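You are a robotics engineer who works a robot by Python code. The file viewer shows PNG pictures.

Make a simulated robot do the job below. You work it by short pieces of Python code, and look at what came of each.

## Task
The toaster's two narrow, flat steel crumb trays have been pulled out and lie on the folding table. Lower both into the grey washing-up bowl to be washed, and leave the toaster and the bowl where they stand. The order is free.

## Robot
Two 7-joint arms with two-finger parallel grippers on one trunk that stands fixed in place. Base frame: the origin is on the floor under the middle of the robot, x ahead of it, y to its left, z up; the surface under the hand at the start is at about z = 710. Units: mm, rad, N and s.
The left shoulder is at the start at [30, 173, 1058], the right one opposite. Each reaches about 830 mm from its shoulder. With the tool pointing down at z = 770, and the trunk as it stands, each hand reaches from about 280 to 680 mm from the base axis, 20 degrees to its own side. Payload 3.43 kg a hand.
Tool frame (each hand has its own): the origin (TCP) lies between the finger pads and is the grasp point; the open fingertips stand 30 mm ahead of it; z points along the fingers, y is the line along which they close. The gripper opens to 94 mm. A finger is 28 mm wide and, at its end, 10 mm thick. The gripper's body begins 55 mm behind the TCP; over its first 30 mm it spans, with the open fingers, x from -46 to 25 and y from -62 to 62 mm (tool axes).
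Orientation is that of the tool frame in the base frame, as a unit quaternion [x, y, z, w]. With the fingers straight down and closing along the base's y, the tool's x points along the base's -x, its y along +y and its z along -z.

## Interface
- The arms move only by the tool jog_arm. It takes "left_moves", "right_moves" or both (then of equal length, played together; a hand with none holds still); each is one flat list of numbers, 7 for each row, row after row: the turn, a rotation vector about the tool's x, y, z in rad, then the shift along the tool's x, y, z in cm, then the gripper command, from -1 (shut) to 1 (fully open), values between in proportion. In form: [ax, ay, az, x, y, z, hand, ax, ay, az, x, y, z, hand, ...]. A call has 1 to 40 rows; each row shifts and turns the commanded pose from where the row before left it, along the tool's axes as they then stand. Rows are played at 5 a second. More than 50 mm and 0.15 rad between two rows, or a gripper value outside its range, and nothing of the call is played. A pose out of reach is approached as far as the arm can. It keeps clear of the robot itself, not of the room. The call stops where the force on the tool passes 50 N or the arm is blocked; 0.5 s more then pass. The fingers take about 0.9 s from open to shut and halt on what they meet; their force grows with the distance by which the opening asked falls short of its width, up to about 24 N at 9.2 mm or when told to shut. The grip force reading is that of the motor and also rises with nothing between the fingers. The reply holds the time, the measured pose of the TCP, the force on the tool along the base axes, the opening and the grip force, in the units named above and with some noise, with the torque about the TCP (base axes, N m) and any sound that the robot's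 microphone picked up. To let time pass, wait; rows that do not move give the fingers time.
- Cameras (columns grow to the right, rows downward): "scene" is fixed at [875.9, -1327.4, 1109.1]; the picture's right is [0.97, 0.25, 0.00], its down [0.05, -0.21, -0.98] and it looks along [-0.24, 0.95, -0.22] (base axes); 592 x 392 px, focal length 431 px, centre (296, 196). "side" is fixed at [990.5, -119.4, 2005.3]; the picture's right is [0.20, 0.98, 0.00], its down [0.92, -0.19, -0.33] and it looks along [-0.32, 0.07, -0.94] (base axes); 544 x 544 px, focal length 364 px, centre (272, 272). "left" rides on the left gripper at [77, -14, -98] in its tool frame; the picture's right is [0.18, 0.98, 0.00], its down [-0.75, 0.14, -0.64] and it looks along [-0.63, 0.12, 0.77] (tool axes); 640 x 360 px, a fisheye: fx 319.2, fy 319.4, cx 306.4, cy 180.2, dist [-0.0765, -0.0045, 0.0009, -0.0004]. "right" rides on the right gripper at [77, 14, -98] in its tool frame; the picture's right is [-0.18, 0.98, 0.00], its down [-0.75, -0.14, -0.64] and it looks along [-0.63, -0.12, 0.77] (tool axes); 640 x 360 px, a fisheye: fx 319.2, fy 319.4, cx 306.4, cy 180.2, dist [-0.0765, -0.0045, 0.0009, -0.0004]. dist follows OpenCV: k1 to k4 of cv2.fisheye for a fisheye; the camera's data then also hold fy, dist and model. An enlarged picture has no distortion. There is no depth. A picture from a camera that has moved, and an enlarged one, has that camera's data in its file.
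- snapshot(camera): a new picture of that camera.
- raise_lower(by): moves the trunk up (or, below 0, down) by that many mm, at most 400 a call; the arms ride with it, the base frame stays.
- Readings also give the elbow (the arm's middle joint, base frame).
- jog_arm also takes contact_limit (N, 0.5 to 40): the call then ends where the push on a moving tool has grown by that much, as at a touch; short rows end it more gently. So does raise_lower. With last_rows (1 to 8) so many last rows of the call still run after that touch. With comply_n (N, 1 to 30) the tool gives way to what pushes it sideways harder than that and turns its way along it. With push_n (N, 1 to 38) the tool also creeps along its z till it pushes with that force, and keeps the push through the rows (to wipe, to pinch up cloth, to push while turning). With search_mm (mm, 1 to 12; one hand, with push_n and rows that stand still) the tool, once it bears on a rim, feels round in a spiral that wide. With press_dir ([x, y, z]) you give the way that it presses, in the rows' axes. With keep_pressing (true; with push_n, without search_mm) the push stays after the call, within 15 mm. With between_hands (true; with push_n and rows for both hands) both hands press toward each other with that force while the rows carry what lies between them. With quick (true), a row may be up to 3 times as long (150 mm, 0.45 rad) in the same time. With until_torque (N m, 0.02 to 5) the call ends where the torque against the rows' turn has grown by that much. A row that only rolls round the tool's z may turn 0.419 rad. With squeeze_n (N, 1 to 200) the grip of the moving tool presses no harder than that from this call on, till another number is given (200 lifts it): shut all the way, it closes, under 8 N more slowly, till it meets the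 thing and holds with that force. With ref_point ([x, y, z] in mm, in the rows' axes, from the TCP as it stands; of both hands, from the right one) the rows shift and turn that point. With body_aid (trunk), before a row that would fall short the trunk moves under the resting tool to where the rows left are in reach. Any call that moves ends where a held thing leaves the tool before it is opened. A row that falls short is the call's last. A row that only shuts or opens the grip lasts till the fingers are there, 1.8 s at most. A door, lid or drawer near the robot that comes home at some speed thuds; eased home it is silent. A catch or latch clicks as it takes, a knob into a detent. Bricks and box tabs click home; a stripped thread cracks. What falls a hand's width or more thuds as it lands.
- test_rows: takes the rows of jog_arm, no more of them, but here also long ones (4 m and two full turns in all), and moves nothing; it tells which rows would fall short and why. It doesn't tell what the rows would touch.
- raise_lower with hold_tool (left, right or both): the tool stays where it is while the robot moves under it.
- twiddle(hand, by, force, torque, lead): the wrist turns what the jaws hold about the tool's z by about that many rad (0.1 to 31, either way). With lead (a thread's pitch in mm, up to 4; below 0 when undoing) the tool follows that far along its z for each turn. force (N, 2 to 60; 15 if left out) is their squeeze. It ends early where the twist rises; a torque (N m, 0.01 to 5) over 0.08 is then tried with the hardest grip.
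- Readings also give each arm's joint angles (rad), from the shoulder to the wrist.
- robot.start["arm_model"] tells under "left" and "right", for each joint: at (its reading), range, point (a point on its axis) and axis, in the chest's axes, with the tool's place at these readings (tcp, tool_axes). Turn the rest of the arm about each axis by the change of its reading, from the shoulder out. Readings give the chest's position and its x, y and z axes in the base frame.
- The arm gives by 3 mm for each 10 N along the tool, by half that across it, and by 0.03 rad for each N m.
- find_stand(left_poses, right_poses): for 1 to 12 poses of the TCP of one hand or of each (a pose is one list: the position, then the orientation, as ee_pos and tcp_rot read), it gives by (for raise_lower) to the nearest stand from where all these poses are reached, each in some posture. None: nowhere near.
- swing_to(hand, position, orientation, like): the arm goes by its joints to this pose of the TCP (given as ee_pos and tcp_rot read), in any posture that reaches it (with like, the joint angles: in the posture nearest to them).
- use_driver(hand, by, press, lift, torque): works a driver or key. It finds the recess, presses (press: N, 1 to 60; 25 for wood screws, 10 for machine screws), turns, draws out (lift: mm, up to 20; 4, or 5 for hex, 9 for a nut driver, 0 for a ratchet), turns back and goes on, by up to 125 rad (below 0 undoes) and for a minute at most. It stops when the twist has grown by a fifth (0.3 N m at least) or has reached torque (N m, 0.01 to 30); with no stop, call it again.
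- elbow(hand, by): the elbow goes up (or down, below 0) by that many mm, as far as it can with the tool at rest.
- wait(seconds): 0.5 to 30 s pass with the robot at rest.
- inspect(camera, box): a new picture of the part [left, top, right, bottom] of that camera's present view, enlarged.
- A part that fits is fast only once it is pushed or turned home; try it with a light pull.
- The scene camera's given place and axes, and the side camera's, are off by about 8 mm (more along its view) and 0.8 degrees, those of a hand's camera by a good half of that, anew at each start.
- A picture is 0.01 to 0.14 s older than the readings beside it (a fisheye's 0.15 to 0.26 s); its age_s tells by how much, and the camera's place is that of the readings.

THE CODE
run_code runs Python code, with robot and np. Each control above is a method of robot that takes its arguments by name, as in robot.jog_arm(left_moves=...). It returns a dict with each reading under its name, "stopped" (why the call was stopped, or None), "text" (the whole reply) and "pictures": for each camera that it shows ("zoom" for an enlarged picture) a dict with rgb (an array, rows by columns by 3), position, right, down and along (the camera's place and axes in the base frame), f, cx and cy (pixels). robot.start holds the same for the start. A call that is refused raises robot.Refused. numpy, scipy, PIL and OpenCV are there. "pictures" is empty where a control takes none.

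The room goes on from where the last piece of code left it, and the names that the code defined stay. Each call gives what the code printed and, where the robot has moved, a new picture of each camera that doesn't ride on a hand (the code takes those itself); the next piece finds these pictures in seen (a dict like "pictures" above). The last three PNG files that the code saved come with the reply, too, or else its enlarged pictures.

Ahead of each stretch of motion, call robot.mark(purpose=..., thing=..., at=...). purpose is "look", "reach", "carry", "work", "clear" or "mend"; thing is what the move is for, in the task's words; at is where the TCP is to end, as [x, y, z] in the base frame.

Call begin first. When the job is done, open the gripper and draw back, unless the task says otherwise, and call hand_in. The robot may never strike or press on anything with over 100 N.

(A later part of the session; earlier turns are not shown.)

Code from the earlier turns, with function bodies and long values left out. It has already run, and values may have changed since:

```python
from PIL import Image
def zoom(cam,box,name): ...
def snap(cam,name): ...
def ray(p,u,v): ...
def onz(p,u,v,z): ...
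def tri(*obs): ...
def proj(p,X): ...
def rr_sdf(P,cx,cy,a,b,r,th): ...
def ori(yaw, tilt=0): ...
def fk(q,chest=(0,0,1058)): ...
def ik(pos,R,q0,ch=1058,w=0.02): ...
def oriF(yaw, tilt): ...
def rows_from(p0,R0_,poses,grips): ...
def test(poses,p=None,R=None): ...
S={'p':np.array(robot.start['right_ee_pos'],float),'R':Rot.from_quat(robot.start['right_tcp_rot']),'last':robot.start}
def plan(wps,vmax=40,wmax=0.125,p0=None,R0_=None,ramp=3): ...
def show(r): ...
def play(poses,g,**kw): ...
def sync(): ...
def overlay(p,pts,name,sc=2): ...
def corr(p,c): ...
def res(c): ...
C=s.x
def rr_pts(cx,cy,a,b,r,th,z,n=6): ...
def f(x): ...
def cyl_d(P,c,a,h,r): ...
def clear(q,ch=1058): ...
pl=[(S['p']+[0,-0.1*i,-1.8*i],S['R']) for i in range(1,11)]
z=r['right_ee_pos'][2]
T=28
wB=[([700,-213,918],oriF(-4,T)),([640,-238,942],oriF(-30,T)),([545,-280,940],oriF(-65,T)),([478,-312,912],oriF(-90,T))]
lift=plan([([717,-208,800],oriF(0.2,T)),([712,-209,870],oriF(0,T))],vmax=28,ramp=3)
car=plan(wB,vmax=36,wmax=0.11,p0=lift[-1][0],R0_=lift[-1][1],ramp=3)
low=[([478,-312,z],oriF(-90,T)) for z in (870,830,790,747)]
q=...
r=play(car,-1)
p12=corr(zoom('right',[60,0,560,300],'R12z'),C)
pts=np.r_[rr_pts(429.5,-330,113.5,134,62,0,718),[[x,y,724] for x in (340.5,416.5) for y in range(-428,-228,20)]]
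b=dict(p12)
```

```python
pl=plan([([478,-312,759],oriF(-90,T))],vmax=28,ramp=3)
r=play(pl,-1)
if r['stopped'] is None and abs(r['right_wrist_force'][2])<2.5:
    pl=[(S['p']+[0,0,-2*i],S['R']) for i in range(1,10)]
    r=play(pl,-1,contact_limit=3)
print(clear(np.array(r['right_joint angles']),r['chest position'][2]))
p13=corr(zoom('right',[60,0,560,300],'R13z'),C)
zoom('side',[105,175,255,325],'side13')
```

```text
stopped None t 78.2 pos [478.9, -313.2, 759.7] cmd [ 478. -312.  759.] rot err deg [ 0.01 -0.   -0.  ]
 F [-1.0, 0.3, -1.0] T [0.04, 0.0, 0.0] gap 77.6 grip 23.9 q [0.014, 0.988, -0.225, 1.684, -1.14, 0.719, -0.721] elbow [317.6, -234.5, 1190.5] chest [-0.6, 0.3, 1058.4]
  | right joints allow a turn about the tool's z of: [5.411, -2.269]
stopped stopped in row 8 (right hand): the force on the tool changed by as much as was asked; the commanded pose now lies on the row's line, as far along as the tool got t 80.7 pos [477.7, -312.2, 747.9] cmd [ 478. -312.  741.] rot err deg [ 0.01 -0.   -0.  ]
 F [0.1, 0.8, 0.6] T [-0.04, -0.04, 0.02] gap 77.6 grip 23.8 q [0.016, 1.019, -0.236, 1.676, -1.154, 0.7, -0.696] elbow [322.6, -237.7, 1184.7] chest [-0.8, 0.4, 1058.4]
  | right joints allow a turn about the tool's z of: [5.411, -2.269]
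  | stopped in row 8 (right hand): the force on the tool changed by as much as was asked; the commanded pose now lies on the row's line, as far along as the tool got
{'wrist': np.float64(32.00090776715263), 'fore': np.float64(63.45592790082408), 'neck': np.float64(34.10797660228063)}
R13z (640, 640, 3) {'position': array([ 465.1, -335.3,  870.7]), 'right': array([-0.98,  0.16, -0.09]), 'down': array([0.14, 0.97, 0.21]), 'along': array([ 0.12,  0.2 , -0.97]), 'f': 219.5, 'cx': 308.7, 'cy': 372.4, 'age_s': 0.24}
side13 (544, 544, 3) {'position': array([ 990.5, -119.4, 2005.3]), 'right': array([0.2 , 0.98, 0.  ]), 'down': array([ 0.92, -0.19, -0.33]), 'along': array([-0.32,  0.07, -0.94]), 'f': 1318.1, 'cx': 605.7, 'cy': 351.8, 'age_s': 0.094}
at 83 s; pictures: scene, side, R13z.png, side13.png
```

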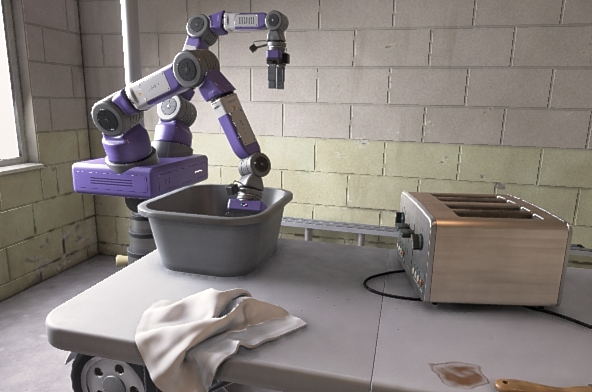

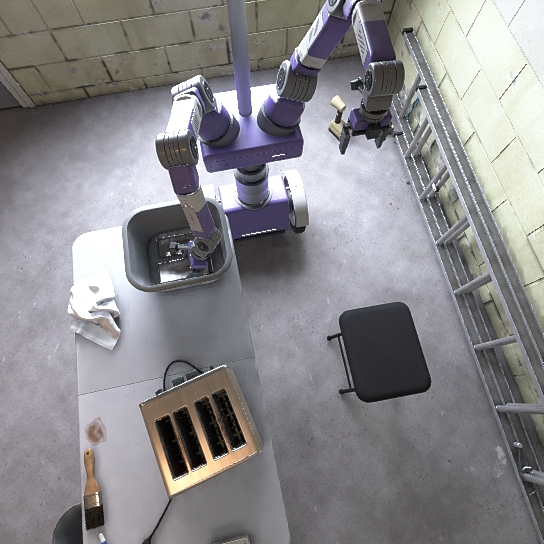

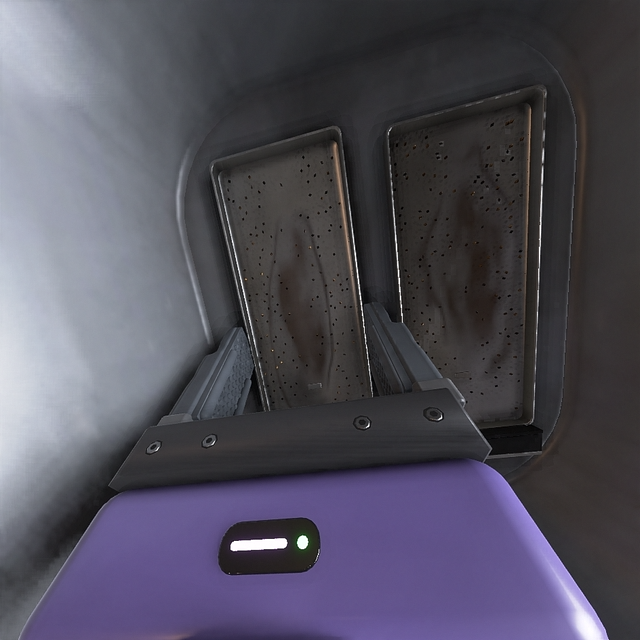

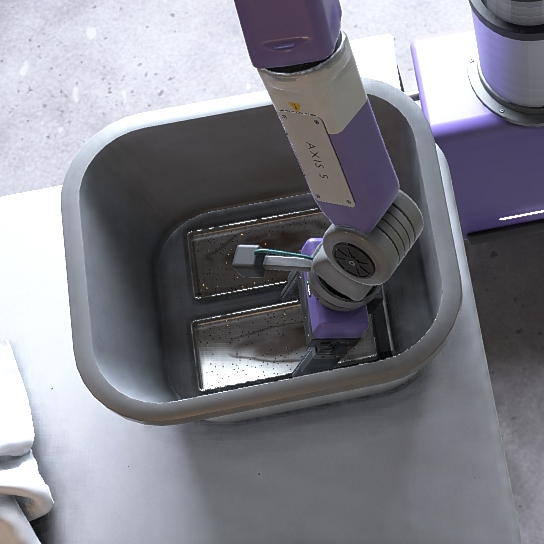

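```python
S['p']=np.array([478,-312,747.9])
robot.mark(purpose='clear',thing='second crumb tray in the washing-up bowl',at=[440,-320,1020])
r=play([(S['p'],S['R'])]*2,0.88)
assert r['right_finger_gap']>85
pl=plan([([478,-312,800],oriF(-90,T)),([470,-314,910],oriF(-90,25)),([440,-320,1020],oriF(-90,18))],vmax=42,ramp=3)
r=play(pl,[0.88,0.88]+[1]*(len(pl)-2))
zoom('right',[130,0,490,260],'R14z')
zoom('side',[105,175,255,325],'side14')
a=robot.start['pictures'];out=[]
for c in ('side','scene'):
    n=robot.snapshot(camera=c)['pictures'][c]['rgb']
    d=np.abs(n.astype(int)-a[c]['rgb'].astype(int)).max(2)
    out.append(np.pad(np.clip(d*3,0,255).astype(np.uint8),((0,544-d.shape[0]),(0,0))))
Image.fromarray(np.hstack(out)).save('diff.png')
```

```text
stopped None t 84.0 pos [477.6, -311.8, 747.8] cmd [ 478.  -312.   747.9] rot err deg [ 0.01 -0.   -0.  ]
 F [0.1, 0.5, -0.3] T [0.0, 0.0, 0.02] gap 88.2 grip 0.2 q [0.014, 1.019, -0.236, 1.676, -1.154, 0.7, -0.695] elbow [322.6, -237.7, 1184.7] chest [-0.7, 0.3, 1058.4]
  | right joints allow a turn about the tool's z of: [5.411, -2.269]
stopped None t 86.8 pos [440.9, -317.8, 1020.4] cmd [ 440. -320. 1020.] rot err deg [-0.06  0.04  0.24]
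 F [0.0, -0.2, 0.0] T [0.01, -0.01, -0.01] gap 94.0 grip 0.1 q [0.019, 0.326, -0.042, 1.77, -0.735, 1.126, -1.278] elbow [164.5, -277.8, 1329.3] chest [-0.6, 0.2, 1058.4]
  | right joints allow a turn about the tool's z of: [5.76, -1.745]
R14z (640, 640, 3) {'position': array([ 427.1, -360. , 1135.2]), 'right': array([-0.98,  0.17, -0.06]), 'down': array([0.14, 0.92, 0.38]), 'along': array([ 0.12,  0.36, -0.92]), 'f': 400.9, 'cx': 310.5, 'cy': 420.9, 'age_s': 0.241}
side14 (544, 544, 3) {'position': array([ 990.5, -119.4, 2005.3]), 'right': array([0.2 , 0.98, 0.  ]), 'down': array([ 0.92, -0.19, -0.33]), 'along': array([-0.32,  0.07, -0.94]), 'f': 1318.1, 'cx': 605.7, 'cy': 351.8, 'age_s': 0.102}
at 90 s; pictures: scene, side, R14z.png, side14.png, diff.png
```

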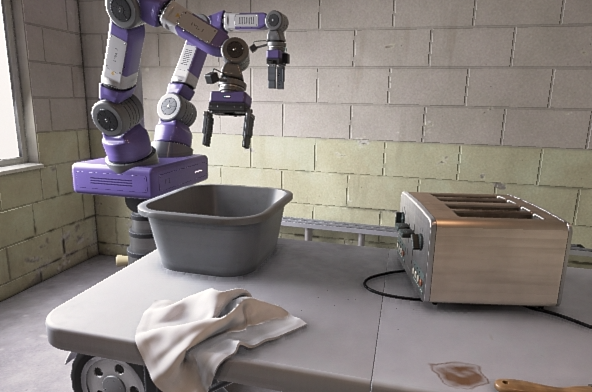

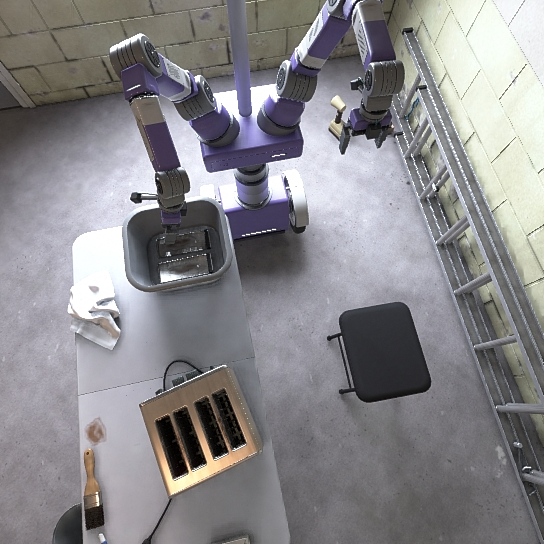

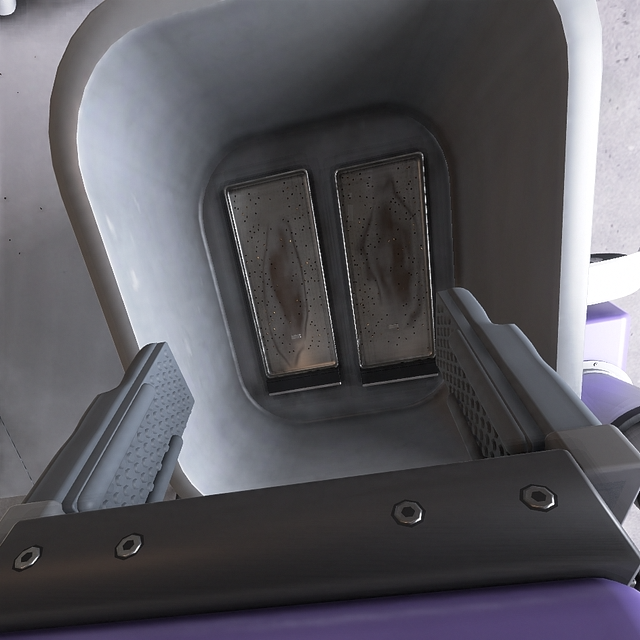

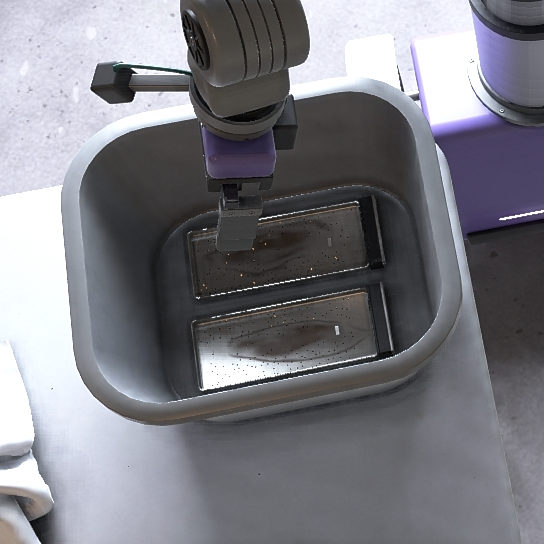

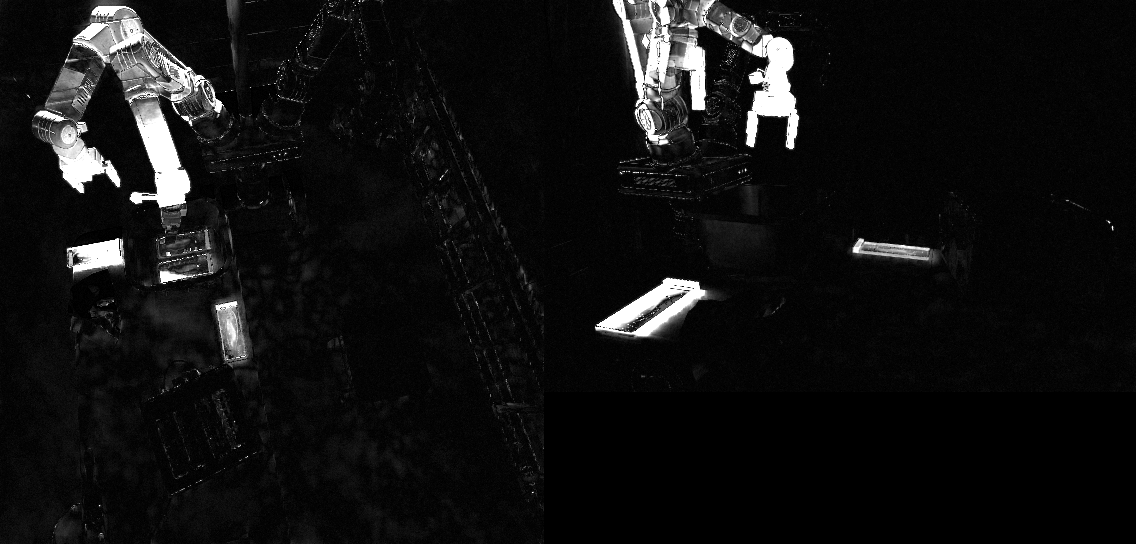

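```python
zoom('side',[170,444,270,544],'far');zoom('scene',[380,170,592,392],'toaster')
```

```text
far (544, 544, 3) {'position': array([ 990.5, -119.4, 2005.3]), 'right': array([0.2 , 0.98, 0.  ]), 'down': array([ 0.92, -0.19, -0.33]), 'along': array([-0.32,  0.07, -0.94]), 'f': 1977.2, 'cx': 554.9, 'cy': -935.7, 'age_s': 0.082}
toaster (392, 592, 3) {'position': array([  875.9, -1327.4,  1109.1]), 'right': array([0.97, 0.25, 0.  ]), 'down': array([ 0.05, -0.21, -0.98]), 'along': array([-0.24,  0.95, -0.22]), 'f': 760.6, 'cx': 69.3, 'cy': 45.9, 'age_s': 0.085}
at 96 s; pictures: far.png, toaster.png
```

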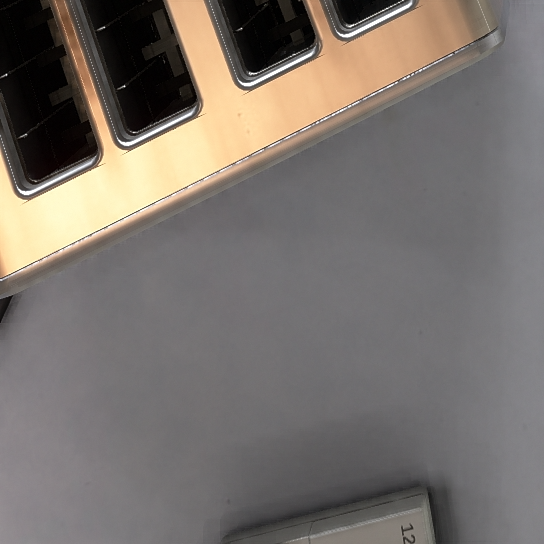

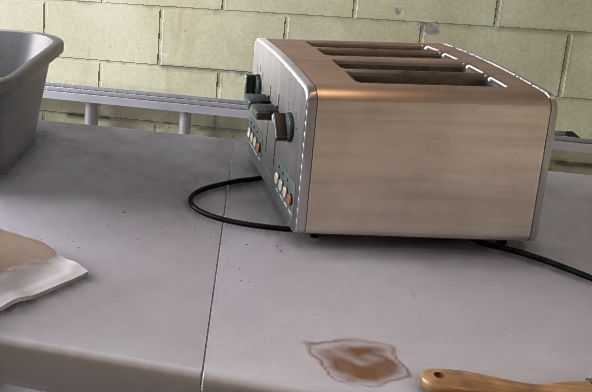

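Request:
hand_in()

```text
Handed in.
```

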